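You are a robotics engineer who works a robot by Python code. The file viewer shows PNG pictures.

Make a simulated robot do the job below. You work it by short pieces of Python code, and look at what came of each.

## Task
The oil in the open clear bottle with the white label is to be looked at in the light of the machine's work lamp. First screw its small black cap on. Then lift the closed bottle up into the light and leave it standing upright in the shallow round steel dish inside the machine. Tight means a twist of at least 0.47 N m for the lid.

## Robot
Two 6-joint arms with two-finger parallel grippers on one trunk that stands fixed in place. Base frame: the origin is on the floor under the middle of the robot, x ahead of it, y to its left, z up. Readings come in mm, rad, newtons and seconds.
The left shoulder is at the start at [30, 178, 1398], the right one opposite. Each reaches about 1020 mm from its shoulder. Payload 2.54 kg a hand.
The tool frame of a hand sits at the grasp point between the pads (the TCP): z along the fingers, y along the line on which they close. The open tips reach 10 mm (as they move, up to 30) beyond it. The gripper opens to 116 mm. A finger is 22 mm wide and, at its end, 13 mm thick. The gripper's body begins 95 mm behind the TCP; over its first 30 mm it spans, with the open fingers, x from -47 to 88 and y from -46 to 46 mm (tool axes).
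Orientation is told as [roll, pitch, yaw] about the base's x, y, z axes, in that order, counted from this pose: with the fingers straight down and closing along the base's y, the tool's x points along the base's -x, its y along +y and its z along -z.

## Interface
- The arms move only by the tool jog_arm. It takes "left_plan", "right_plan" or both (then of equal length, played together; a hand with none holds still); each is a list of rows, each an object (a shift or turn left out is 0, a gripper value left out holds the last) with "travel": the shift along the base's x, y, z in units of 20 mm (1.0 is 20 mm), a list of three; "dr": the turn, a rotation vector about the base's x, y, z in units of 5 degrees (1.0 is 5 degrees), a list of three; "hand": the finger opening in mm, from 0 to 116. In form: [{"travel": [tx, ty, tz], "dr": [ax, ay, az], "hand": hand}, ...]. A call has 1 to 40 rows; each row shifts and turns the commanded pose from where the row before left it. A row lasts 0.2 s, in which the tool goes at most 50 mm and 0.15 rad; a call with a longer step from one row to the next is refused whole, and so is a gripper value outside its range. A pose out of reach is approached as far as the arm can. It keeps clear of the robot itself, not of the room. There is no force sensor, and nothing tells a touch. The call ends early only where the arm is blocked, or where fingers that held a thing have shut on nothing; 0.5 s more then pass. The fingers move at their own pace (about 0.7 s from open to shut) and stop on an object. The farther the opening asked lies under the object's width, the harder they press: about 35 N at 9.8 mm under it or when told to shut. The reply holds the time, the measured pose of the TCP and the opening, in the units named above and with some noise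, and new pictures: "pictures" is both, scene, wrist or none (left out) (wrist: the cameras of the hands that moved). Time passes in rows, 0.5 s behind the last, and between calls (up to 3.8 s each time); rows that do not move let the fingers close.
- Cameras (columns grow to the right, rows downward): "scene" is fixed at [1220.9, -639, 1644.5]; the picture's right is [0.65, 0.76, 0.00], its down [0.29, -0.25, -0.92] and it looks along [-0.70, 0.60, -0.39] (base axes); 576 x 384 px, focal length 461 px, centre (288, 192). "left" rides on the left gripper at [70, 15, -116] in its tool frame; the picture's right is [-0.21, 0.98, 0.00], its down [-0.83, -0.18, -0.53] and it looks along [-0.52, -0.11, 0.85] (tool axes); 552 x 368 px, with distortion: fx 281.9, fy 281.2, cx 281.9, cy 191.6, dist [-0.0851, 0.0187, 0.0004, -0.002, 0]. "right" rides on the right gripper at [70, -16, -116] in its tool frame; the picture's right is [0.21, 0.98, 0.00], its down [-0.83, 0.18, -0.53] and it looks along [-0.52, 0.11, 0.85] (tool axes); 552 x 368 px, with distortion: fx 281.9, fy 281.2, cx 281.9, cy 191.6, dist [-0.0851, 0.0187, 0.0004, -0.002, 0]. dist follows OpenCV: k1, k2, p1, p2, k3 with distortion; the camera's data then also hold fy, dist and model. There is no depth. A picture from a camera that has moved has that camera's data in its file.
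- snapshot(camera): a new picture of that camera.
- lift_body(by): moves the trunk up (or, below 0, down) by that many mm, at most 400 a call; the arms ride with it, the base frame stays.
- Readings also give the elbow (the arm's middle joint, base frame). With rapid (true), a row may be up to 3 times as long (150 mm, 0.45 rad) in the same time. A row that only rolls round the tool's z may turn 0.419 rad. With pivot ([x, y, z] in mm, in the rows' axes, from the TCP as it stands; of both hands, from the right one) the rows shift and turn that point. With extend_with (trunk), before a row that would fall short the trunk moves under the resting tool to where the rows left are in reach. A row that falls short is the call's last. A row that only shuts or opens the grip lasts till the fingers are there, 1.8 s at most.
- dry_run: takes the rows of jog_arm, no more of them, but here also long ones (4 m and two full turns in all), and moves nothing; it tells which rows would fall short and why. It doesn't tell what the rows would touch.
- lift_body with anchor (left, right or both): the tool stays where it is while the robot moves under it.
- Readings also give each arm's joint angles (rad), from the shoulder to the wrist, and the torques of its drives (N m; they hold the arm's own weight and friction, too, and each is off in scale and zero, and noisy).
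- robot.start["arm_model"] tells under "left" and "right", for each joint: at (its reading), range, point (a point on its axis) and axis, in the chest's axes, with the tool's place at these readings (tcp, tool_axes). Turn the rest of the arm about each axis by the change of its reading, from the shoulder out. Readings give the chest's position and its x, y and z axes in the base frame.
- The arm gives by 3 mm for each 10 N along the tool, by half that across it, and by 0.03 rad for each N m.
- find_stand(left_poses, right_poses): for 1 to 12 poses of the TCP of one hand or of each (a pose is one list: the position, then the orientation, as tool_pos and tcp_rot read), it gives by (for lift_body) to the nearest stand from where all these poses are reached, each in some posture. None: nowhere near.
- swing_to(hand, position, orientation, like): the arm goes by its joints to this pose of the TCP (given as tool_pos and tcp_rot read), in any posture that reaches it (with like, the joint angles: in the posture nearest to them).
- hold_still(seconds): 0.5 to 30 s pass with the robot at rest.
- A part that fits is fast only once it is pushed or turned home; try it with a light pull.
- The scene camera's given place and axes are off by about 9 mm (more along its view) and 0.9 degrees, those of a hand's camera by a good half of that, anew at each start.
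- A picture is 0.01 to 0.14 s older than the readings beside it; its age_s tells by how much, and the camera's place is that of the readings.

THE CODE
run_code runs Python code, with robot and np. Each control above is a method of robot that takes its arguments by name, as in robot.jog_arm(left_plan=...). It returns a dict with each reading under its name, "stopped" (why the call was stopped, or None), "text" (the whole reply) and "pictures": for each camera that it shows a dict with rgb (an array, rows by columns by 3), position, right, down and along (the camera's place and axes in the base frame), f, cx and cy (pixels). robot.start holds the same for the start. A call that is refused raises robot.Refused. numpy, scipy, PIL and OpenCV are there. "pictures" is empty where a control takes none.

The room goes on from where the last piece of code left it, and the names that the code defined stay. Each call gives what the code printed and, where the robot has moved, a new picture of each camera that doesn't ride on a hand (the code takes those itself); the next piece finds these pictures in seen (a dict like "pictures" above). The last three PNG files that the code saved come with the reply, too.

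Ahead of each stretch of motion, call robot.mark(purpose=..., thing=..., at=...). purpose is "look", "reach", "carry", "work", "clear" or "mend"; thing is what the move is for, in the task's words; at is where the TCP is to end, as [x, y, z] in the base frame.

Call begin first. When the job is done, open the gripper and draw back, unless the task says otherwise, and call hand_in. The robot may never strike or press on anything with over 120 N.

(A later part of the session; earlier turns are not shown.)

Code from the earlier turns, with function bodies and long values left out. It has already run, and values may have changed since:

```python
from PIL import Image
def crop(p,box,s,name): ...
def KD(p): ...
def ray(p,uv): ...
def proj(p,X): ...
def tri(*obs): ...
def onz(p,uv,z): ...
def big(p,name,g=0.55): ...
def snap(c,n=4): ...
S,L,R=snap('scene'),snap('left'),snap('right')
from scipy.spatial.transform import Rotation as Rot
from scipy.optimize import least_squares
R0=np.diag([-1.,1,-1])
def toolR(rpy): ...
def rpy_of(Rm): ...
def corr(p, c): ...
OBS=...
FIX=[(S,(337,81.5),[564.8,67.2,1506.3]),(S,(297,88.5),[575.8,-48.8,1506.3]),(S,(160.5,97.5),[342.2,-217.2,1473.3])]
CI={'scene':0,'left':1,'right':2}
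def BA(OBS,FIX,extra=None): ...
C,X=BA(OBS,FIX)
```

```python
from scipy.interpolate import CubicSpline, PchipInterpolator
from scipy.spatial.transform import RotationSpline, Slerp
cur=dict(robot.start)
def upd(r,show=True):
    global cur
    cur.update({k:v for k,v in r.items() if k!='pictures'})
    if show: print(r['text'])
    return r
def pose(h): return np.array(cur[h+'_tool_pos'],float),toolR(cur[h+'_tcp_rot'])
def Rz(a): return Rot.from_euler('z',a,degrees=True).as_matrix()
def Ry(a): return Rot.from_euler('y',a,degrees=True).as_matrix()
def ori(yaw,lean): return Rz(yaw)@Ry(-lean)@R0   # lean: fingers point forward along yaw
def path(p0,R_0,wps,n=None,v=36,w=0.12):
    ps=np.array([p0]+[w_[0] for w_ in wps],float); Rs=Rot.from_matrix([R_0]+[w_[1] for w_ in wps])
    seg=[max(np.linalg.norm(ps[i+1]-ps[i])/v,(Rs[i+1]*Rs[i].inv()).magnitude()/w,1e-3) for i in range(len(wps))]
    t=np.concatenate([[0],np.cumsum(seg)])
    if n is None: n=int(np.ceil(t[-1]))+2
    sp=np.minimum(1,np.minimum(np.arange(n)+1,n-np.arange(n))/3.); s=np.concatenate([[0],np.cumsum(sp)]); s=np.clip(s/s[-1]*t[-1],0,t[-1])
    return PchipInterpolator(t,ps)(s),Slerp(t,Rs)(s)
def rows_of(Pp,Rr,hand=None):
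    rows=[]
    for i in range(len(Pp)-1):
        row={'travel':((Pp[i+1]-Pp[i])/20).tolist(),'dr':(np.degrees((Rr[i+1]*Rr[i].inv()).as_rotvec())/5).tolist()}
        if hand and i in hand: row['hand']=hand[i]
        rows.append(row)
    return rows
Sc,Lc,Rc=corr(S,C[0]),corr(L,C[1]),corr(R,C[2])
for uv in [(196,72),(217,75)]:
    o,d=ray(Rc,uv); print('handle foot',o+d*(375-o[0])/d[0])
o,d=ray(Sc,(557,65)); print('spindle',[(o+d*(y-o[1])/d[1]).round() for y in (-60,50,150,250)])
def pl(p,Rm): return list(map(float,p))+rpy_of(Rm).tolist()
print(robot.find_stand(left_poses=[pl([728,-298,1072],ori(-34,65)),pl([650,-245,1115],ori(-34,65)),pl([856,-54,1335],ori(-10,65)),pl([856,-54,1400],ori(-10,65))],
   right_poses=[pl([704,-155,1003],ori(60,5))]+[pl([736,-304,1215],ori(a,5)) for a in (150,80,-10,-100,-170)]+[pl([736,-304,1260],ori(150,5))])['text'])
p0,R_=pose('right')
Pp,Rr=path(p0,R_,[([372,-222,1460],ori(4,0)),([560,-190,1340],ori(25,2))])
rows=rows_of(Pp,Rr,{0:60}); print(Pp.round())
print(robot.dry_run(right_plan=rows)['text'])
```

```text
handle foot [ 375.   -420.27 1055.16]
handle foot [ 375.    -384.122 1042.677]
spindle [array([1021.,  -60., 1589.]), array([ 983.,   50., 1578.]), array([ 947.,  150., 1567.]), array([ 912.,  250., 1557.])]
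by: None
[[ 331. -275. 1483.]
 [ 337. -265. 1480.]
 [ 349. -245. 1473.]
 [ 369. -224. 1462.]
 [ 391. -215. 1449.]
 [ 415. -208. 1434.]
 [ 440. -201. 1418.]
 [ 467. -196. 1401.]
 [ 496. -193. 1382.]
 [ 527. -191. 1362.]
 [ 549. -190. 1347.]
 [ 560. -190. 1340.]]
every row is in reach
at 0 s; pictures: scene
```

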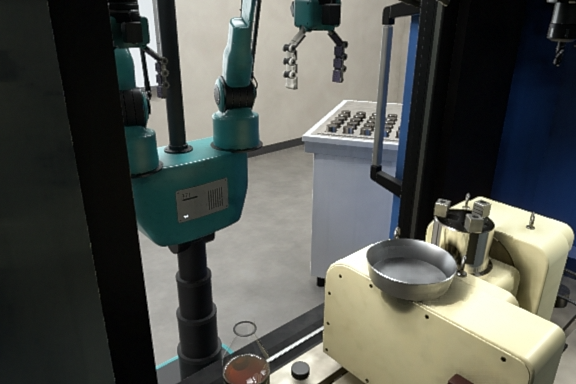

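```python
def ik(h,p,Rm,shz):
    sh=np.array([30,178 if h=='left' else -178,shz]); w=np.array(p)-245*Rm[:,2]; d=w-sh
    az=np.arctan2(d[1],d[0]); r=np.hypot(d[0],d[1])-100; z=d[2]; D=np.hypot(r,z); a,b=353.6,326.4
    if D>=a+b: return 'far %.0f'%D
    el=np.arctan2(z,r)+np.arccos((a*a+D*D-b*b)/(2*a*D)); j2=np.pi/2-el
    j4=np.arctan2(r-a*np.cos(el),z-a*np.sin(el))
    zt=Rz(-np.degrees(az))@Rm[:,2]
    return dict(az=round(az,2),D=round(D),j2=round(j2,2),j4=round(j4,2),rel=round(j4-j2,2),j5=round(np.arctan2(zt[1],-zt[2]),2),j6=round(np.arccos(zt[0]),2))
TL=[([728,-298,1072],ori(-34,65)),([650,-245,1115],ori(-34,65)),([856,-54,1335],ori(-10,65)),([856,-54,1400],ori(-10,65))]
TR=[([704,-155,1003],ori(60,5))]+[([736,-304,1215],ori(a,5)) for a in (150,80,-10,-100,-170)]+[([736,-304,1260],ori(150,5)),([736,-304,1260],ori(150,0)),([736,-304,1215],ori(150,0))]
for h,T in (('left',TL),('right',TR)):
    for p,Rm in T: print(h,p,robot.find_stand(**{h+'_poses':[pl(p,Rm)]})['text'],ik(h,p,Rm,1398),ik(h,p,Rm,1318))
```

```text
left [728, -298, 1072] by: -200.0 {'az': np.float64(-0.6), 'D': 568, 'j2': np.float64(1.42), 'j4': np.float64(2.58), 'rel': np.float64(1.16), 'j5': np.float64(0.01), 'j6': np.float64(0.44)} {'az': np.float64(-0.6), 'D': 542, 'j2': np.float64(1.22), 'j4': np.float64(2.52), 'rel': np.float64(1.3), 'j5': np.float64(0.01), 'j6': np.float64(0.44)}
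left [650, -245, 1115] by: 0.0 {'az': np.float64(-0.6), 'D': 465, 'j2': np.float64(1.19), 'j4': np.float64(2.83), 'rel': np.float64(1.64), 'j5': np.float64(0.02), 'j6': np.float64(0.44)} {'az': np.float64(-0.6), 'D': 440, 'j2': np.float64(0.98), 'j4': np.float64(2.71), 'rel': np.float64(1.74), 'j5': np.float64(0.02), 'j6': np.float64(0.44)}
left [856, -54, 1335] by: 0.0 {'az': np.float64(-0.31), 'D': 539, 'j2': np.float64(0.87), 'j4': np.float64(2.18), 'rel': np.float64(1.31), 'j5': np.float64(0.28), 'j6': np.float64(0.46)} {'az': np.float64(-0.31), 'D': 551, 'j2': np.float64(0.75), 'j4': np.float64(2.01), 'rel': np.float64(1.25), 'j5': np.float64(0.28), 'j6': np.float64(0.46)}
left [856, -54, 1400] by: 0.0 {'az': np.float64(-0.31), 'D': 548, 'j2': np.float64(0.77), 'j4': np.float64(2.04), 'rel': np.float64(1.27), 'j5': np.float64(0.28), 'j6': np.float64(0.46)} {'az': np.float64(-0.31), 'D': 569, 'j2': np.float64(0.68), 'j4': np.float64(1.85), 'rel': np.float64(1.16), 'j5': np.float64(0.28), 'j6': np.float64(0.46)}
right [704, -155, 1003] by: -100.0 {'az': np.float64(0.01), 'D': 583, 'j2': np.float64(1.32), 'j4': np.float64(2.4), 'rel': np.float64(1.08), 'j5': np.float64(0.08), 'j6': np.float64(1.53)} {'az': np.float64(0.01), 'D': 568, 'j2': np.float64(1.14), 'j4': np.float64(2.31), 'rel': np.float64(1.17), 'j5': np.float64(0.08), 'j6': np.float64(1.53)}
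right [736, -304, 1215] by: 0.0 {'az': np.float64(-0.19), 'D': 640, 'j2': np.float64(1.15), 'j4': np.float64(1.83), 'rel': np.float64(0.69), 'j5': np.float64(0.03), 'j6': np.float64(1.65)} {'az': np.float64(-0.19), 'D': 653, 'j2': np.float64(1.08), 'j4': np.float64(1.65), 'rel': np.float64(0.57), 'j5': np.float64(0.03), 'j6': np.float64(1.65)}
right [736, -304, 1215] by: 0.0 {'az': np.float64(-0.21), 'D': 621, 'j2': np.float64(1.07), 'j4': np.float64(1.91), 'rel': np.float64(0.84), 'j5': np.float64(0.09), 'j6': np.float64(1.57)} {'az': np.float64(-0.21), 'D': 633, 'j2': np.float64(0.99), 'j4': np.float64(1.73), 'rel': np.float64(0.75), 'j5': np.float64(0.09), 'j6': np.float64(1.57)}
right [736, -304, 1215] by: 0.0 {'az': np.float64(-0.18), 'D': 599, 'j2': np.float64(1.0), 'j4': np.float64(1.98), 'rel': np.float64(0.99), 'j5': np.float64(0.0), 'j6': np.float64(1.48)} {'az': np.float64(-0.18), 'D': 612, 'j2': np.float64(0.91), 'j4': np.float64(1.81), 'rel': np.float64(0.9), 'j5': np.float64(0.0), 'j6': np.float64(1.48)}
right [736, -304, 1215] by: 0.0 {'az': np.float64(-0.15), 'D': 620, 'j2': np.float64(1.07), 'j4': np.float64(1.91), 'rel': np.float64(0.84), 'j5': np.float64(-0.09), 'j6': np.float64(1.57)} {'az': np.float64(-0.15), 'D': 633, 'j2': np.float64(0.99), 'j4': np.float64(1.73), 'rel': np.float64(0.75), 'j5': np.float64(-0.09), 'j6': np.float64(1.57)}
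right [736, -304, 1215] by: 0.0 {'az': np.float64(-0.17), 'D': 640, 'j2': np.float64(1.15), 'j4': np.float64(1.83), 'rel': np.float64(0.69), 'j5': np.float64(-0.03), 'j6': np.float64(1.65)} {'az': np.float64(-0.17), 'D': 653, 'j2': np.float64(1.08), 'j4': np.float64(1.65), 'rel': np.float64(0.57), 'j5': np.float64(-0.03), 'j6': np.float64(1.65)}
right [736, -304, 1260] by: None {'az': np.float64(-0.19), 'D': 646, 'j2': np.float64(1.1), 'j4': np.float64(1.74), 'rel': np.float64(0.64), 'j5': np.float64(0.03), 'j6': np.float64(1.65)} {'az': np.float64(-0.19), 'D': 664, 'j2': np.float64(1.08), 'j4': np.float64(1.51), 'rel': np.float64(0.44), 'j5': np.float64(0.03), 'j6': np.float64(1.65)}
right [736, -304, 1260] by: 0.0 {'az': np.float64(-0.18), 'D': 626, 'j2': np.float64(1.02), 'j4': np.float64(1.82), 'rel': np.float64(0.8), 'j5': np.float64(0.0), 'j6': np.float64(1.57)} {'az': np.float64(-0.18), 'D': 645, 'j2': np.float64(0.97), 'j4': np.float64(1.61), 'rel': np.float64(0.65), 'j5': np.float64(0.0), 'j6': np.float64(1.57)}
right [736, -304, 1215] by: 0.0 {'az': np.float64(-0.18), 'D': 620, 'j2': np.float64(1.07), 'j4': np.float64(1.91), 'rel': np.float64(0.85), 'j5': np.float64(0.0), 'j6': np.float64(1.57)} {'az': np.float64(-0.18), 'D': 633, 'j2': np.float64(0.99), 'j4': np.float64(1.73), 'rel': np.float64(0.75), 'j5': np.float64(0.0), 'j6': np.float64(1.57)}
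at 0 s; pictures: scene
```

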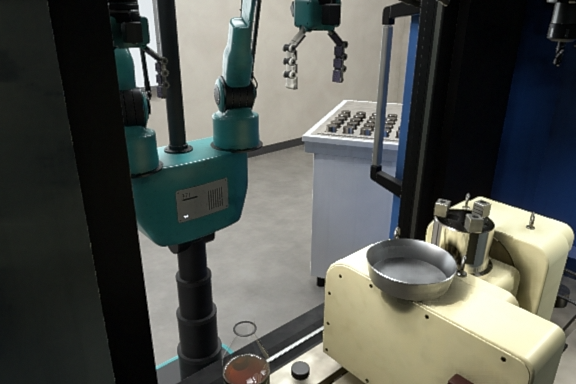

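```python
def dry(h,wps):
    p0,R_=pose(h); Pp=np.array([p0]+[w[0] for w in wps],float); Rr=Rot.from_matrix([R_]+[w[1] for w in wps])
    return robot.dry_run(**{h+'_plan':rows_of(Pp,Rr)})['text']
def iks(*a):
    d=ik(*a); return d if isinstance(d,str) else {k:float(v) for k,v in d.items()}
for z,ln in [(1072,65),(1100,65),(1140,65),(1072,55),(1090,55),(1090,45),(1000,65)]:
    print('L',z,ln,dry('left',[([600,-100,1300],ori(-25,45)),([650,-245,1150],ori(-34,ln)),([728,-298,z],ori(-34,ln))]),iks('left',[728,-298,z],ori(-34,ln),1398))
for z,ln in [(1260,5),(1300,5),(1340,5),(1340,0),(1380,0),(1420,0)]:
    print('R',z,ln,dry('right',[([600,-200,1300],ori(75,ln)),([736,-304,1215],ori(150,ln)),([736,-304,z],ori(150,ln))]),iks('right',[736,-304,z],ori(150,ln),1398))
for z in (1003,950):
    print('Rc',z,dry('right',[([690,-170,1300],ori(60,5)),([704,-155,z],ori(60,5))]))
```

```text
L 1072 65 every row is in reach {'az': -0.6, 'D': 568.0, 'j2': 1.42, 'j4': 2.58, 'rel': 1.16, 'j5': 0.01, 'j6': 0.44}
L 1100 65 every row is in reach {'az': -0.6, 'D': 558.0, 'j2': 1.35, 'j4': 2.56, 'rel': 1.22, 'j5': 0.01, 'j6': 0.44}
L 1140 65 every row is in reach {'az': -0.6, 'D': 545.0, 'j2': 1.25, 'j4': 2.53, 'rel': 1.28, 'j5': 0.01, 'j6': 0.44}
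L 1072 55 every row is in reach {'az': -0.6, 'D': 575.0, 'j2': 1.36, 'j4': 2.49, 'rel': 1.13, 'j5': 0.01, 'j6': 0.61}
L 1090 55 every row is in reach {'az': -0.6, 'D': 569.0, 'j2': 1.32, 'j4': 2.47, 'rel': 1.16, 'j5': 0.01, 'j6': 0.61}
L 1090 45 every row is in reach {'az': -0.6, 'D': 587.0, 'j2': 1.3, 'j4': 2.35, 'rel': 1.06, 'j5': 0.01, 'j6': 0.79}
L 1000 65 left hand would fall short: row 3 (row 3: joint 2 at its end (1 is at the shoulder); short by 45.0 mm and 0.0 rad; the last pose is in reach with the trunk moved by -100.0 mm; with extend_with the robot looks for a place from which the rows are in reach) {'az': -0.6, 'D': 600.0, 'j2': 1.61, 'j4': 2.6, 'rel': 0.98, 'j5': 0.01, 'j6': 0.44}
R 1260 5 every row is in reach {'az': -0.19, 'D': 646.0, 'j2': 1.1, 'j4': 1.74, 'rel': 0.64, 'j5': 0.03, 'j6': 1.65}
R 1300 5 every row is in reach {'az': -0.19, 'D': 654.0, 'j2': 1.08, 'j4': 1.64, 'rel': 0.56, 'j5': 0.03, 'j6': 1.65}
R 1340 5 every row is in reach {'az': -0.19, 'D': 664.0, 'j2': 1.08, 'j4': 1.51, 'rel': 0.44, 'j5': 0.03, 'j6': 1.65}
R 1340 0 every row is in reach {'az': -0.18, 'D': 645.0, 'j2': 0.97, 'j4': 1.61, 'rel': 0.65, 'j5': 0.0, 'j6': 1.57}
R 1380 0 every row is in reach {'az': -0.18, 'D': 658.0, 'j2': 0.97, 'j4': 1.49, 'rel': 0.52, 'j5': 0.0, 'j6': 1.57}
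R 1420 0 every row is in reach {'az': -0.18, 'D': 672.0, 'j2': 1.02, 'j4': 1.32, 'rel': 0.3, 'j5': 0.0, 'j6': 1.57}
Rc 1003 every row is in reach
Rc 950 every row is in reach
at 0 s; pictures: scene
```

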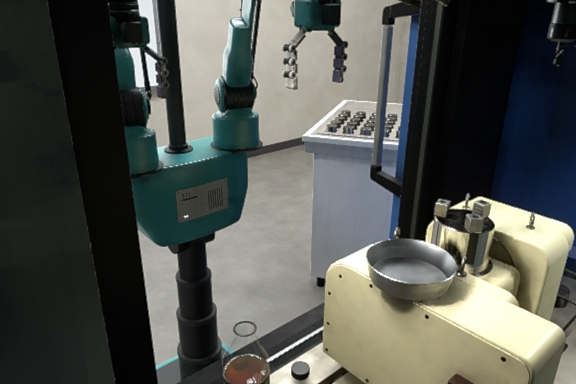

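```python
def snaps(*cams,n=3):
    out=[]
    for c in cams:
        p=snap(c,n); p['cam']=c; p['tcp']={h:pose(h) for h in ('left','right')}; out.append(p)
    return out
robot.mark(purpose='reach',thing='small black cap',at=[704,-155,1003])
p0,R_=pose('right')
Pp,Rr=path(p0,R_,[([372,-222,1460],ori(4,0)),([600,-188,1290],ori(22,2))])
r=upd(robot.jog_arm(right_plan=rows_of(Pp,Rr,{0:58})))
S1,L1,R1=snaps('scene','left','right')
big(S1,'a.png',.7);big(L1,'b.png',.7);big(R1,'c.png',.7)
```

```text
time_s: 3.6
left_tool_pos: [564.6, 9.5, 1516.0]
left_tcp_rot: [0.002, 0.002, 0.001]
left_gripper_width: 116.0
left_joint angles: [-0.307, 0.38, 0.0, 1.454, -0.002, 1.569, 0.307]
left_joint torques: [0.83, -23.31, 1.22, -12.28, -0.15, -0.23, 0.39]
left_elbow: [155.3, 139.3, 1728.5]
right_tool_pos: [598.6, -187.4, 1291.7]
right_tcp_rot: [0.007, -0.036, 0.385]
right_gripper_width: 57.7
right_joint angles: [0.023, 0.52, 0.0, 2.103, 0.019, 1.536, -0.407]
right_joint torques: [0.17, -30.93, -0.07, -17.04, -0.04, 0.05, 0.1]
right_elbow: [206.2, -182.1, 1708.8]
right joints allow a turn about the tool's z of: [3.316, -2.443]
trunk travel left (down, up): [-446.0, 94.0]
chest position: [4.5, -1.9, 1397.1]
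chest axes: [[1.0, 0.0, -0.0032], [0.0, 1.0, 0.0005], [0.0032, -0.0005, 1.0]]
at 4 s; pictures: scene, a.png, b.png, c.png
```

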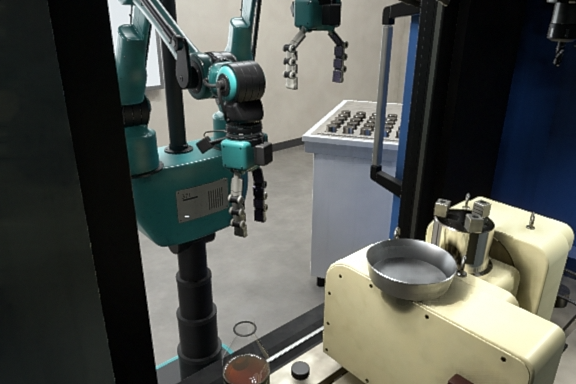

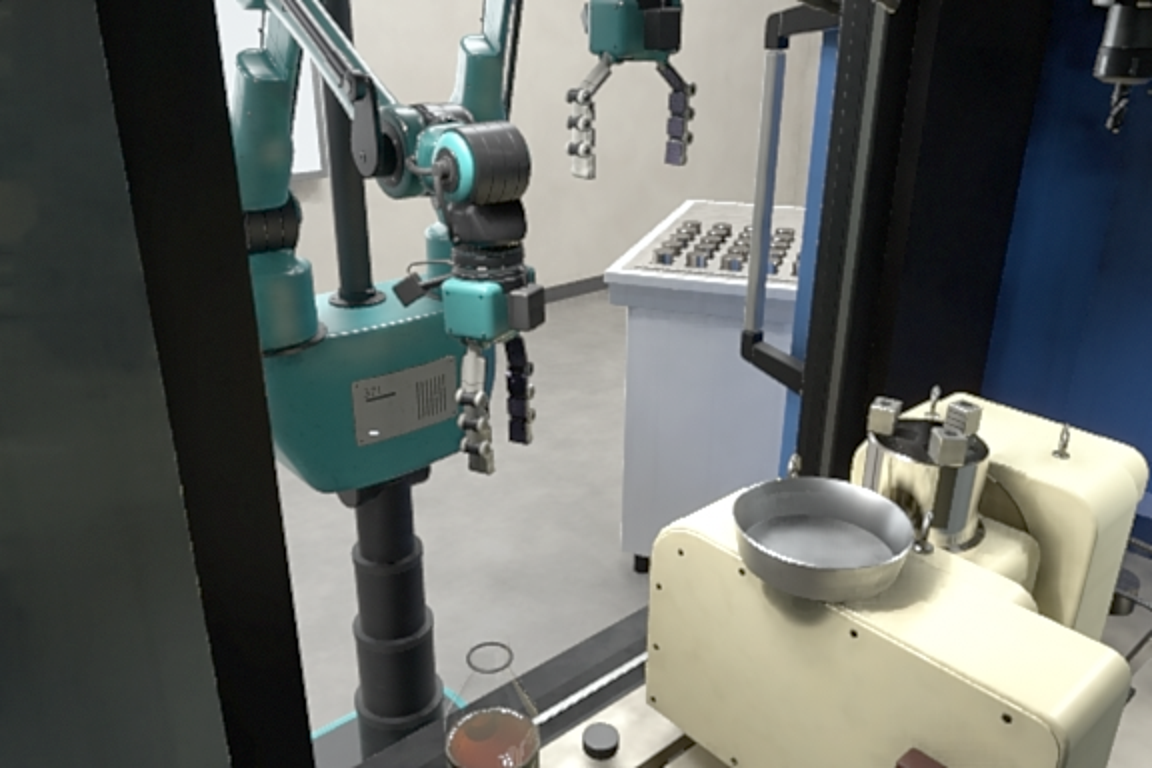

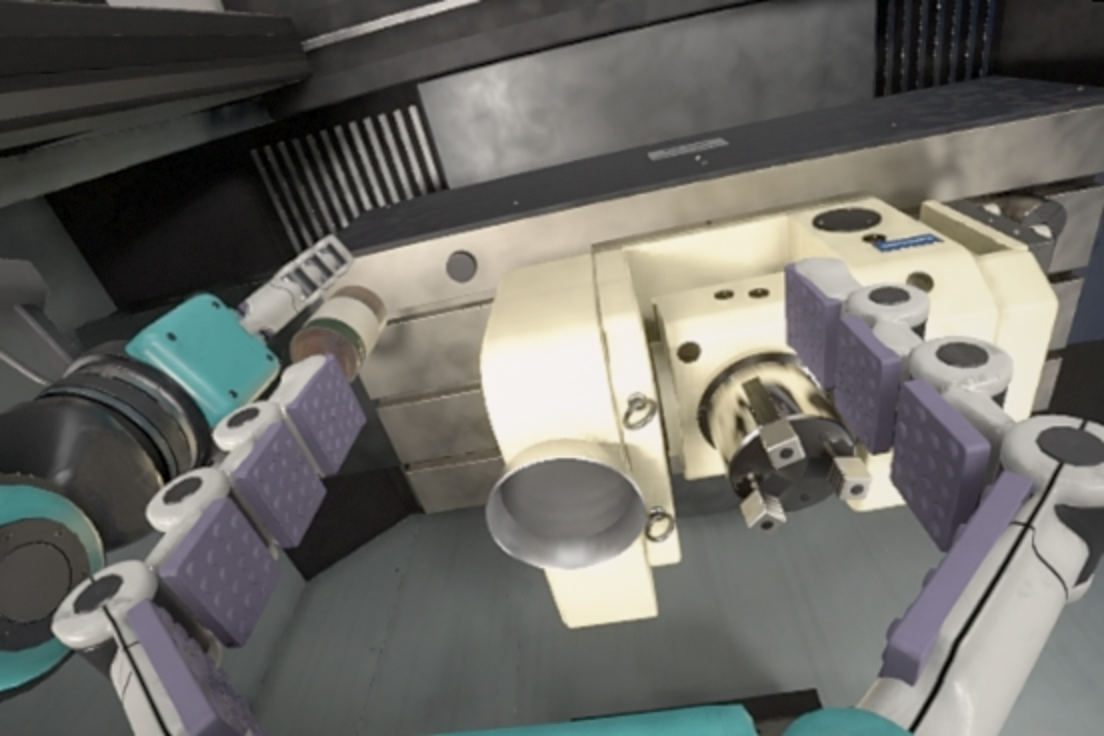

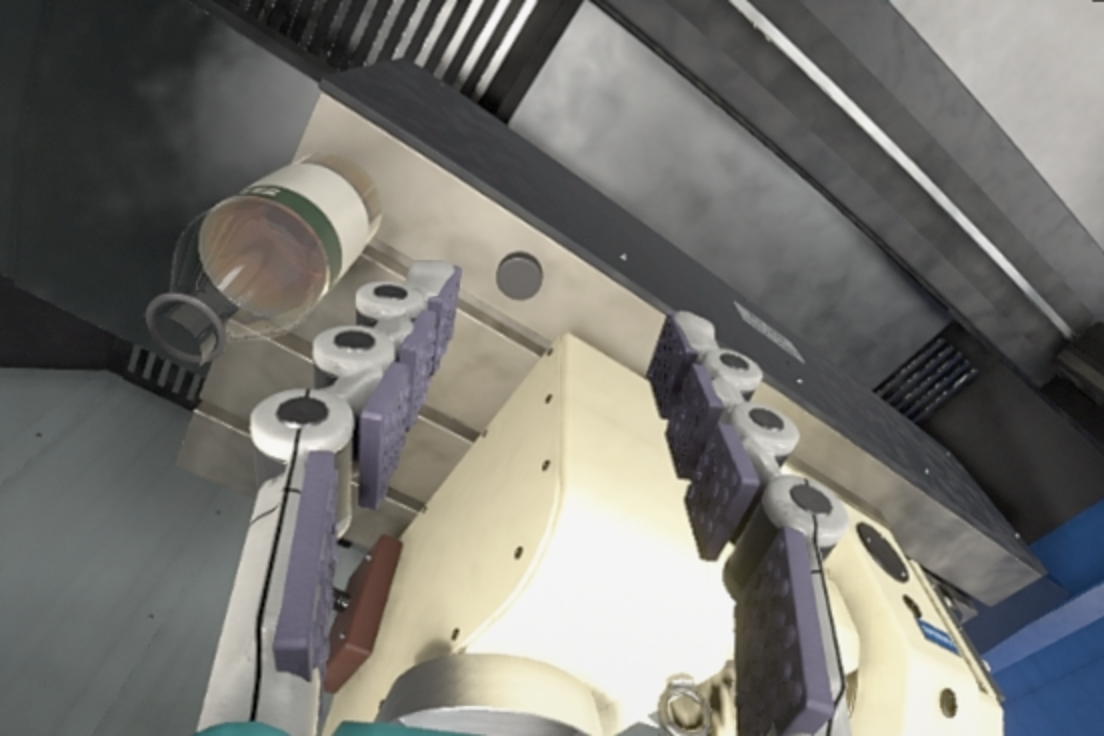

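```python
crop(R1,(55,60,205,200),7,'a.png')
crop(R1,(200,110,320,330),5,'b.png')
crop(S1,(180,50,290,245),6,'c.png')
def blob(p,uv,r=4):
    u,v=int(round(uv[0])),int(round(uv[1])); g=p['rgb'][v-r:v+r+1,u-r:u+r+1].astype(float).mean(2)
    w=np.clip(np.median(g)-g,0,None); w=np.clip(w-0.3*w.max(),0,None); yy,xx=np.mgrid[-r:r+1,-r:r+1]
    return (round(float(u+(w*xx).sum()/w.sum()),2),round(float(v+(w*yy).sum()/w.sum()),2))
for n in X: print(n,proj(corr(R1,C[2]),X[n]))
for n,uv in zip(['s1','s2','s3','s4','s5'],[(274.5,175),(274,199),(273,232),(259,276),(227.5,317)]):
    OBS[n]=[(p,blob(p,q,3)) for p,q in OBS[n]+[(R1,uv)]]; print(n,[q for p,q in OBS[n]])
```

```text
cap [[258.694 138.884]]
ring [[ 90.029 164.819]]
corner [[158.444  44.666]]
s1 [[274.278 175.314]]
s2 [[273.312 199.248]]
s3 [[271.959 232.756]]
s4 [[258.04  277.519]]
s5 [[226.436 317.418]]
eye1 [[343.497 358.72 ]]
eye2 [[277.584 394.907]]
jawA [[397.926 425.341]]
s1 [(326.17, 349.22), (307.43, 231.7), (272.93, 175.16)]
s2 [(327.6, 323.06), (311.34, 251.2), (273.82, 198.89)]
s3 [(328.95, 292.92), (314.06, 272.23), (272.51, 232.09)]
s4 [(339.91, 275.89), (313.03, 296.91), (258.9, 275.87)]
s5 [(370.66, 285.34), (305.0, 321.08), (227.1, 316.68)]
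at 4 s; pictures: a.png, b.png, c.png
```

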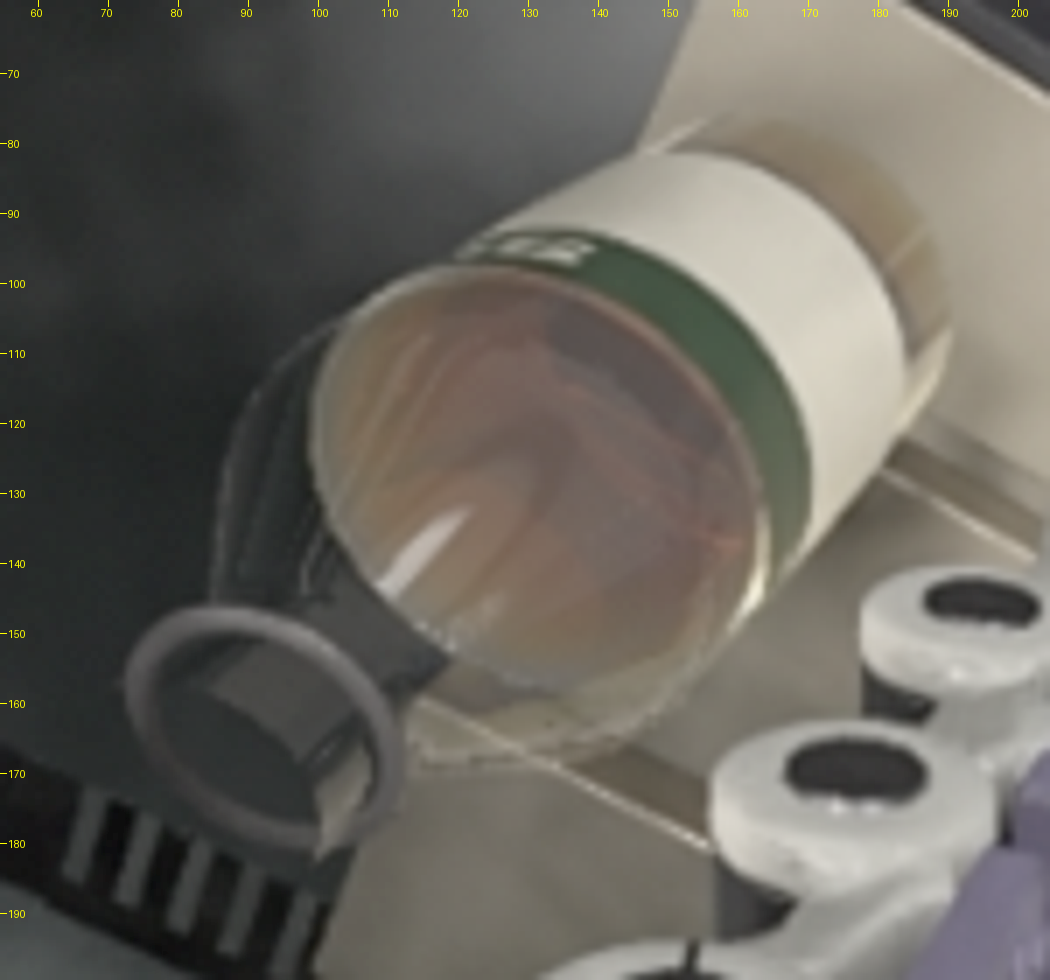

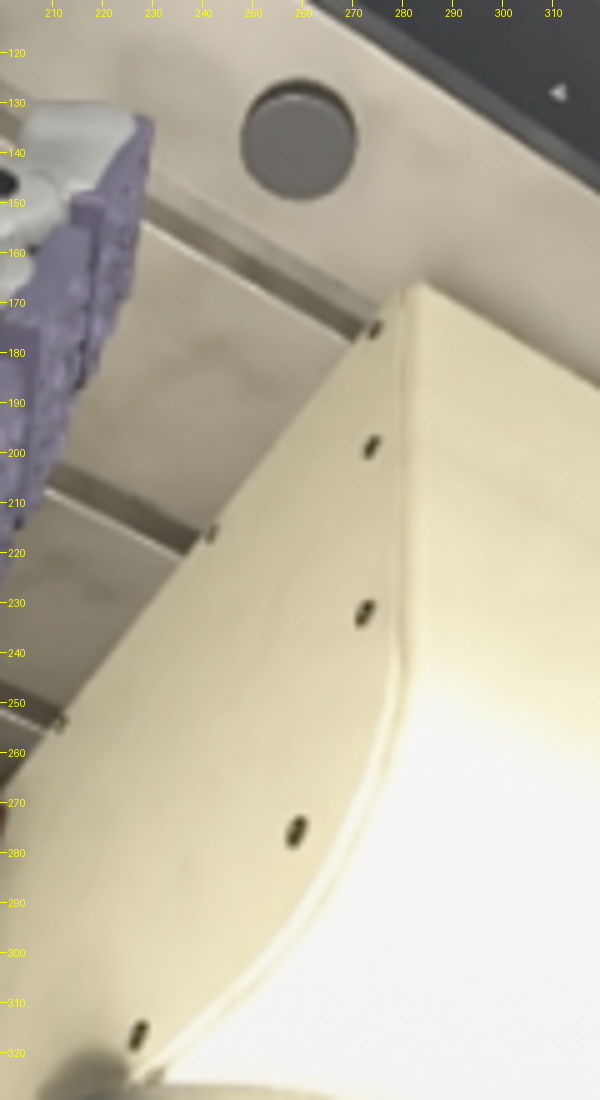

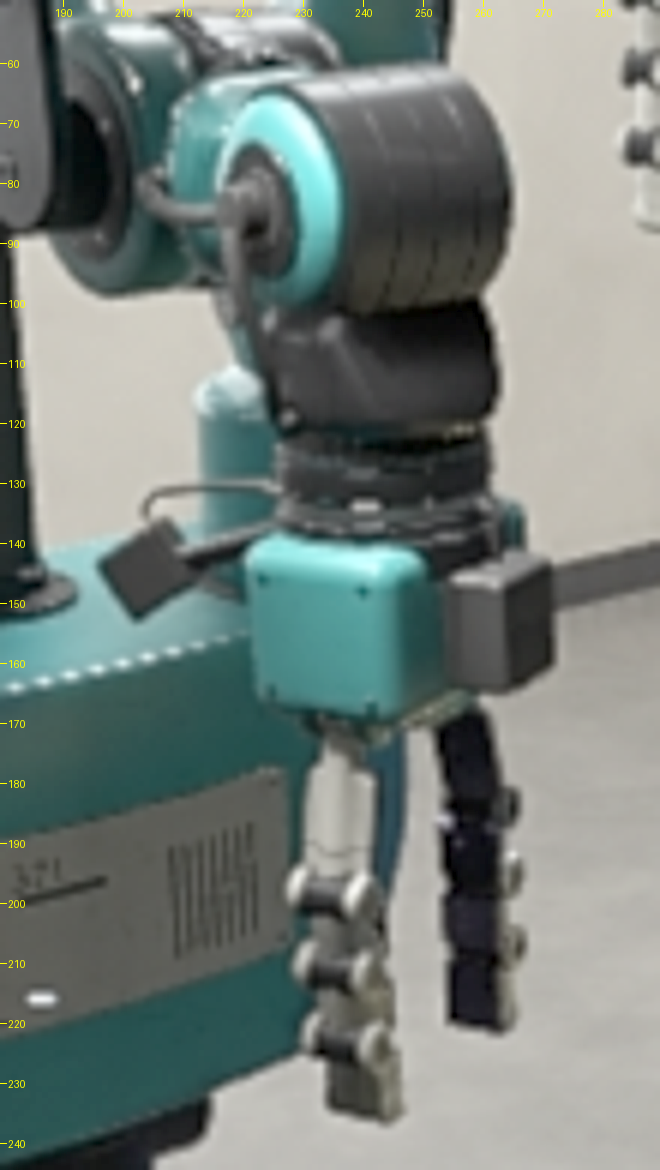

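```python
OBS['s1']=[(S,(326.1,349.2)),(R,(309,234)),(R1,(274.5,175.3))]
OBS['cap'].append((R1,(259.4,138.8))); OBS['ring'].append((R1,(92.2,163.8))); OBS['eye1'].append((R1,(343,355.5)))
OBS.pop('eye1')
FIX=[]
C,X=BA(OBS,FIX)
Sc=corr(S,C[0])
def intool(p,h,X_): 
    t,Rm=p['tcp'][h]; return ((np.array(X_)-t)@Rm).round(1)
R1c=corr(R1,C[2]); S1c=corr(S1,C[0]); L1c=corr(L1,C[1])
def onplane_tool(p,h,uv,ax,val):
    t,Rm=p['tcp'][h]; o,d=ray(p,uv); o=(o-t)@Rm; d=d@Rm; return (o+d*(val-o[ax])/d[ax]).round(1)
print('tip corner +y finger',[ (intool(R1,'right',q[0]),q[1]) for q in [tri((R1c,(334,156.5)),(S1c,(254,219.8)))]])
print(onplane_tool(R1c,'right',(334,156.5),1,28.85),onplane_tool(R1c,'right',(230,133.5),1,-28.85),onplane_tool(R1c,'right',(334,156.5),0,11),onplane_tool(R1c,'right',(230,133.5),0,11))
print('scene',onplane_tool(S1c,'right',(254,219.8),1,28.85),onplane_tool(S1c,'right',(262,221),1,28.85),onplane_tool(S1c,'left',(332,81),1,58),onplane_tool(S1c,'left',(340,82),1,58))
print('teal side',[onplane_tool(S1c,'right',uv,1,-46) for uv in [(223.3,146),(239.8,148),(224.6,165),(241.3,167.5)]])
print('box',[onplane_tool(S1c,'right',uv,0,-47) for uv in [(264,147),(271.5,142.5),(264.5,165),(272,160)]])
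print('drum',proj(S1c,pose('right')[0]+pose('right')[1]@[0,0,-245]+np.array([[0,-40,0],[0,-50,0],[0,-60,0]])))
print('housing front',[ (lambda o,d:(o+d*(-105-o[1])/d[1]).round(1))(*ray(R1c,uv)) for uv in [(279,167),(279,235),(272,275),(250,305)]])
crop(R1,(190,110,380,220),6,'a.png')
```

```text
cost 8.204466975525378 76
[[ -0.916  -2.68  -11.199   0.641   0.437  -0.035]
 [ -1.108  -0.017  -0.692  -0.106  -0.128  -0.225]
 [  2.025  -1.26    1.635   0.358   0.282  -0.104]]
cap [ 704.9 -152.9  979.1] [2.6 2.4 4.7] [[0.0, 0.1], [-0.3, -0.1], [0.4, 0.3], [-0.0, -0.1]]
ring [ 736.  -305.  1174.2] [2.7 2.5 3.2] [[-0.2, 0.1], [0.4, 0.3], [-0.0, -0.0]]
corner [ 668.7 -346.   961.2] [3.7 3.2 6. ] [[0.0, -0.0], [-0.0, 0.0]]
s1 [ 730.  -105.8 1014.7] [2.7 2.5 4.6] [[-0.1, 0.1], [0.1, 0.3], [0.1, -0.1]]
s2 [ 730.6 -105.1 1078.6] [2.7 2.4 4.2] [[0.1, -0.1], [-0.0, -0.1], [-0.0, 0.0]]
s3 [ 730.6 -105.1 1147.8] [2.7 2.4 3.7] [[0.0, -0.0], [-0.1, -0.1], [-0.0, 0.0]]
s4 [ 755.5 -105.1 1197.3] [2.8 2.3 3.4] [[0.1, -0.1], [-0.1, -0.3], [-0.0, 0.1]]
s5 [ 825.1 -105.4 1212.5] [3.  2.4 3.3] [[0.1, -0.1], [-0.1, -0.4], [-0.0, 0.1]]
eye2 [ 912.    28.  1244.9] [3.7 2.7 3.5] [[-0.5, 0.3], [0.5, 0.5]]
jawA [ 801.6  134.8 1292.4] [3.4 3.  3.6] [[0.5, -0.5], [-0.3, -0.3], [-0.1, -0.1]]
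tip corner +y finger [(array([11.8, 31.9, 30.3]), [0.8, 0.8])]
[15.7 28.8 22.3] [  6.8 -28.8  46.5] [11.  32.3 33.9] [ 11.  -27.7  36.1]
scene [ 9.2 28.9 28. ] [-8.7 28.9 27.3] [10.4 58.  14.4] [-12.2  58.   13.8]
teal side [array([  12.9,  -46. , -139.7]), array([ -19.6,  -46. , -139.5]), array([  13.6,  -46. , -106.2]), array([ -19.7,  -46. , -105.8])]
box [array([ -47. ,  -14.4, -135.4]), array([ -47. ,   11.9, -136.2]), array([ -47. ,  -15.9, -104.2]), array([ -47. ,   10.8, -105. ])]
drum [[219.799  80.422]
 [214.497  81.048]
 [209.105  81.686]]
housing front [array([ 718.8, -105. , 1003.6]), array([ 716.5, -105. , 1165.3]), array([ 728.4, -105. , 1214.2]), array([ 769.9, -105. , 1226.3])]
at 4 s; pictures: a.png
```

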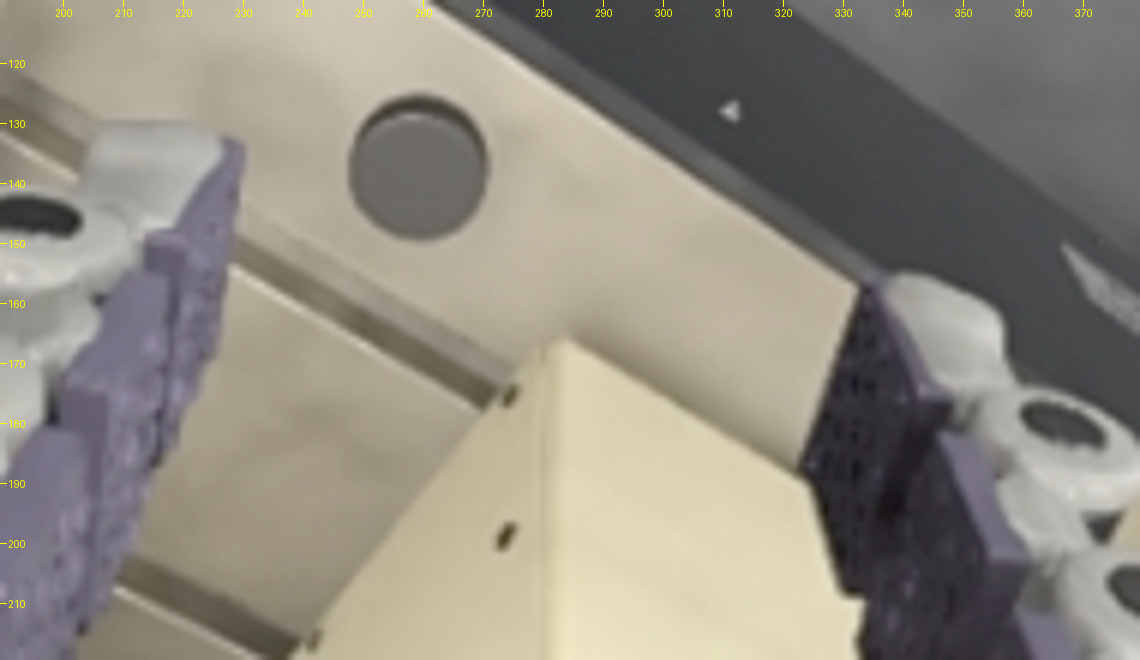

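```python
robot.mark(purpose='reach',thing='small black cap',at=[705,-153,998])
p0,R_=pose('right')
Pp,Rr=path(p0,R_,[([688,-168,1175],ori(100,0)),([703,-157,1045],ori(107,0))],w=0.135)
r=upd(robot.jog_arm(right_plan=rows_of(Pp,Rr)))
S2,L2,R2=snaps('scene','left','right')
crop(S2,(210,250,350,384),7,'a.png');big(L2,'b.png',.7);big(R2,'c.png',.7)
```

```text
time_s: 7.3
left_tool_pos: [564.6, 9.6, 1516.1]
left_tcp_rot: [0.002, 0.002, 0.001]
left_gripper_width: 116.0
left_joint angles: [-0.307, 0.377, 0.0, 1.454, -0.002, 1.569, 0.307]
left_joint torques: [0.79, -23.39, 1.95, -12.44, -0.09, -0.21, 0.3]
left_elbow: [153.7, 139.7, 1727.7]
right_tool_pos: [701.9, -156.8, 1044.1]
right_tcp_rot: [0.002, -0.002, 1.87]
right_gripper_width: 57.7
right_joint angles: [-0.031, 1.222, 0.0, 2.337, 0.0, 1.569, -1.84]
right_joint torques: [0.36, -41.18, 0.29, -14.82, 0.0, 0.09, 0.07]
right_elbow: [361.5, -168.4, 1520.8]
right joints allow a turn about the tool's z of: [4.712, -1.047]
trunk travel left (down, up): [-446.0, 94.0]
chest position: [6.3, -0.1, 1397.1]
chest axes: [[1.0, 0.0, -0.0037], [0.0, 1.0, 0.0004], [0.0037, -0.0004, 1.0]]
at 7 s; pictures: scene, a.png, b.png, c.png
```

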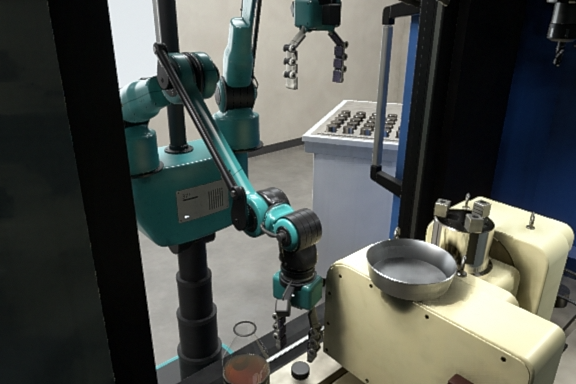

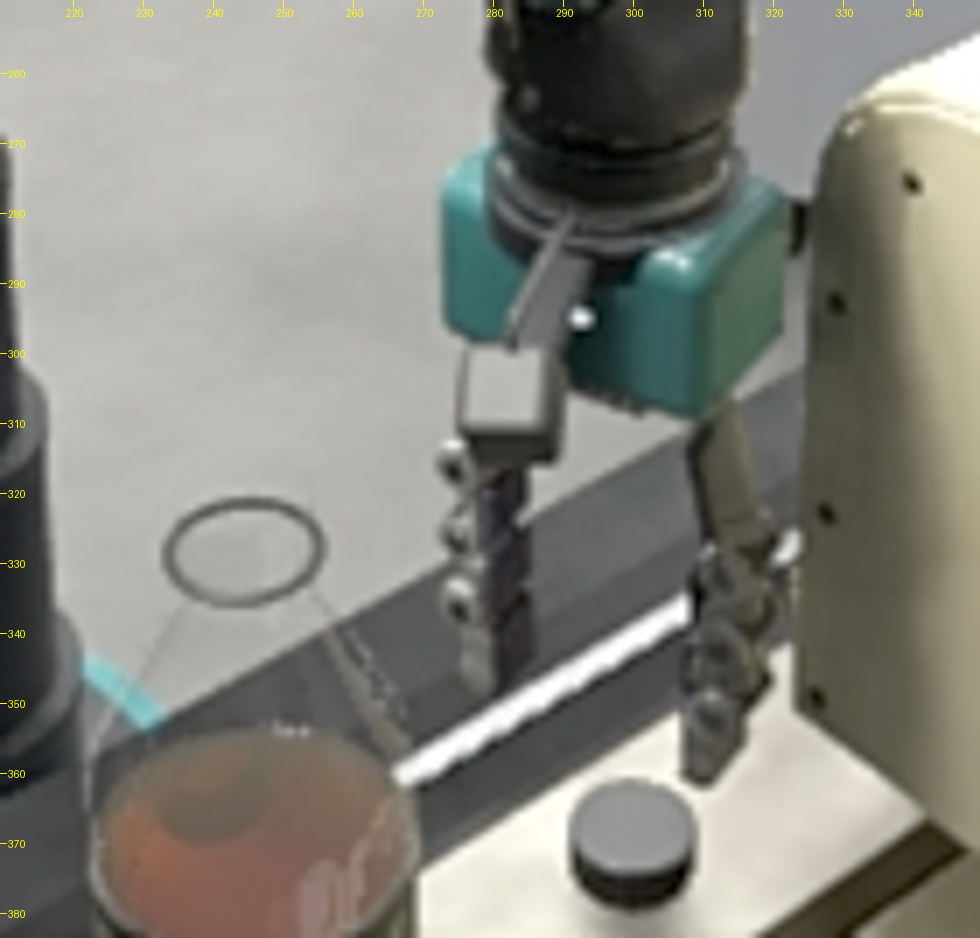

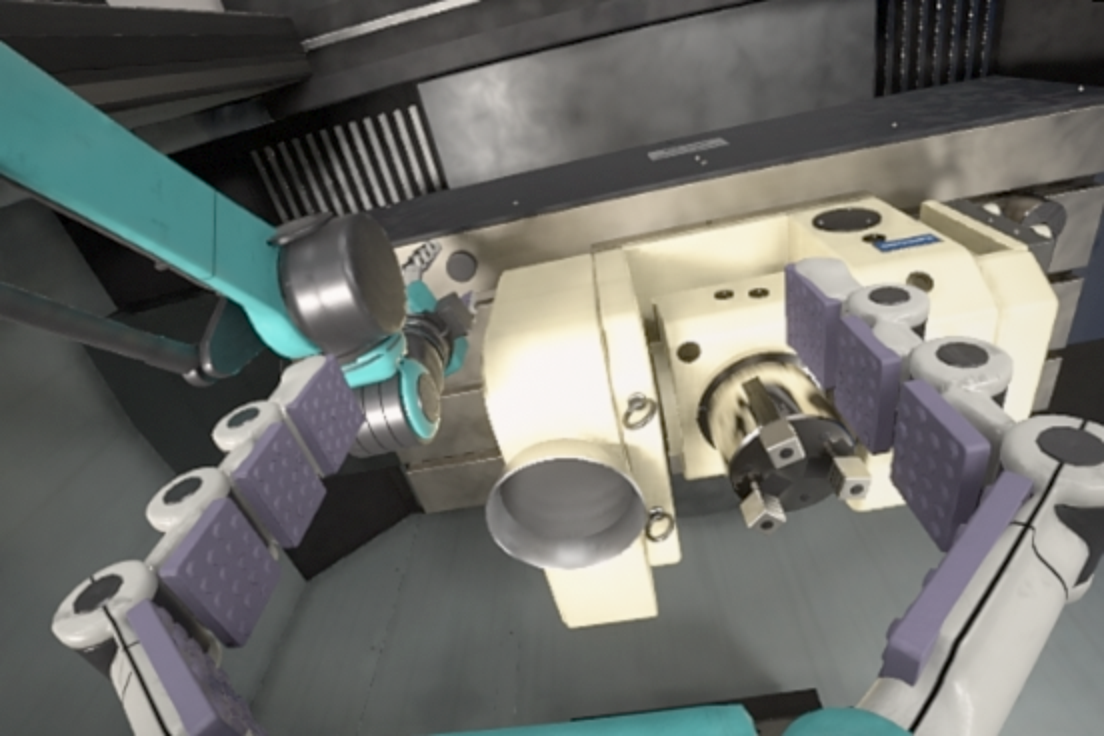

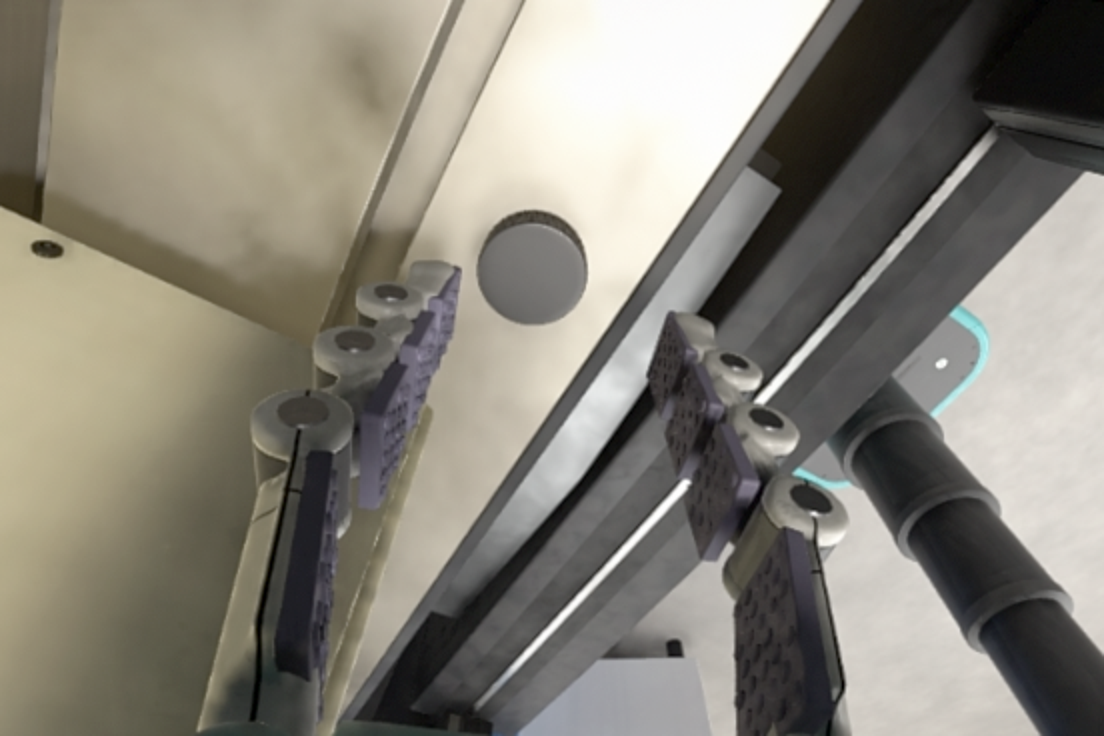

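```python
OBS['cap'].append((R2,(265.7,136.3)))
C,X=BA(OBS,FIX)
def circ(c,r,n=72,Rm=np.eye(3)):
    a=np.linspace(0,2*np.pi,n,endpoint=False); return np.array(c)+r*np.c_[np.cos(a),np.sin(a),0*a]@Rm.T
def cc(p): return corr(p,C[CI[p['cam']]])
def over(p,box,s,name,sets):
    from PIL import ImageDraw
    crop(p,box,s,name); im=Image.open(name); d=ImageDraw.Draw(im)
    for pts,col in zip(sets,['red','cyan','lime','magenta','orange','blue']*5):
        for u,v in proj(cc(p),np.array(pts,float)):
            x,y=(u-box[0]+.5)*s,(v-box[1]+.5)*s; d.ellipse([x-1.3,y-1.3,x+1.3,y+1.3],fill=col)
    im.save(name)
c=X['cap']; sets=[circ(c,18),circ(c-[0,0,14],18)]
over(R2,(225,90,310,175),10,'a.png',sets)
t,Rm=pose('right')
tips=[t+Rm@[x,y,28] for x in (-11,11) for y in (-28.85,28.85)]
over(S2,(265,325,325,384),14,'b.png',sets+[tips])
over(L2,(195,110,250,165),14,'c.png',sets+[tips])
print(proj(cc(R2),np.array(tips)))
```

```text
cost 10.919398377792229 78
[[  0.519  -3.363 -17.5     0.381   0.583  -0.095]
 [ -0.125   1.173  -0.151  -0.265   0.001  -0.25 ]
 [ -0.808   0.609   3.618   0.335   0.402  -0.251]]
cap [ 710.8 -152.4  974.1] [0.8 0.9 4.2] [[-0.1, 0.4], [-0.1, 0.0], [0.4, 0.2], [-0.3, 0.0], [0.1, 0.2]]
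ring [ 741.5 -305.6 1172. ] [1.3 1.4 3. ] [[-0.2, 0.1], [0.4, 0.3], [-0.0, -0.1]]
corner [ 674.  -346.7  957.6] [2.9 2.2 5.9] [[-0.0, 0.1], [0.1, -0.1]]
s1 [ 735.7 -104.6 1010.1] [1.2 1.2 4.2] [[-0.1, 0.1], [0.2, 0.2], [-0.0, -0.0]]
s2 [ 736.2 -104.  1074.7] [1.2 1.1 3.8] [[0.0, -0.1], [0.1, -0.1], [-0.1, 0.0]]
s3 [ 736.1 -104.  1144.7] [1.2 1.1 3.5] [[0.1, -0.1], [0.1, -0.1], [-0.1, -0.0]]
s4 [ 761.1 -104.1 1194.8] [1.4 1.1 3.2] [[0.2, -0.2], [0.0, -0.2], [-0.1, -0.0]]
s5 [ 830.9 -104.3 1210.3] [1.7 1.1 3.1] [[0.2, -0.2], [-0.0, -0.3], [-0.1, -0.1]]
eye2 [ 918.4   29.8 1242.9] [2.5 1.9 3.4] [[-0.5, 0.3], [0.5, 0.5]]
jawA [ 807.2  137.5 1290. ] [2.4 2.2 3.5] [[0.5, -0.5], [-0.3, -0.3], [-0.1, -0.1]]
[[225.676 172.104]
 [324.263 191.532]
 [230.894 135.785]
 [336.269 158.223]]
at 7 s; pictures: a.png, b.png, c.png
```

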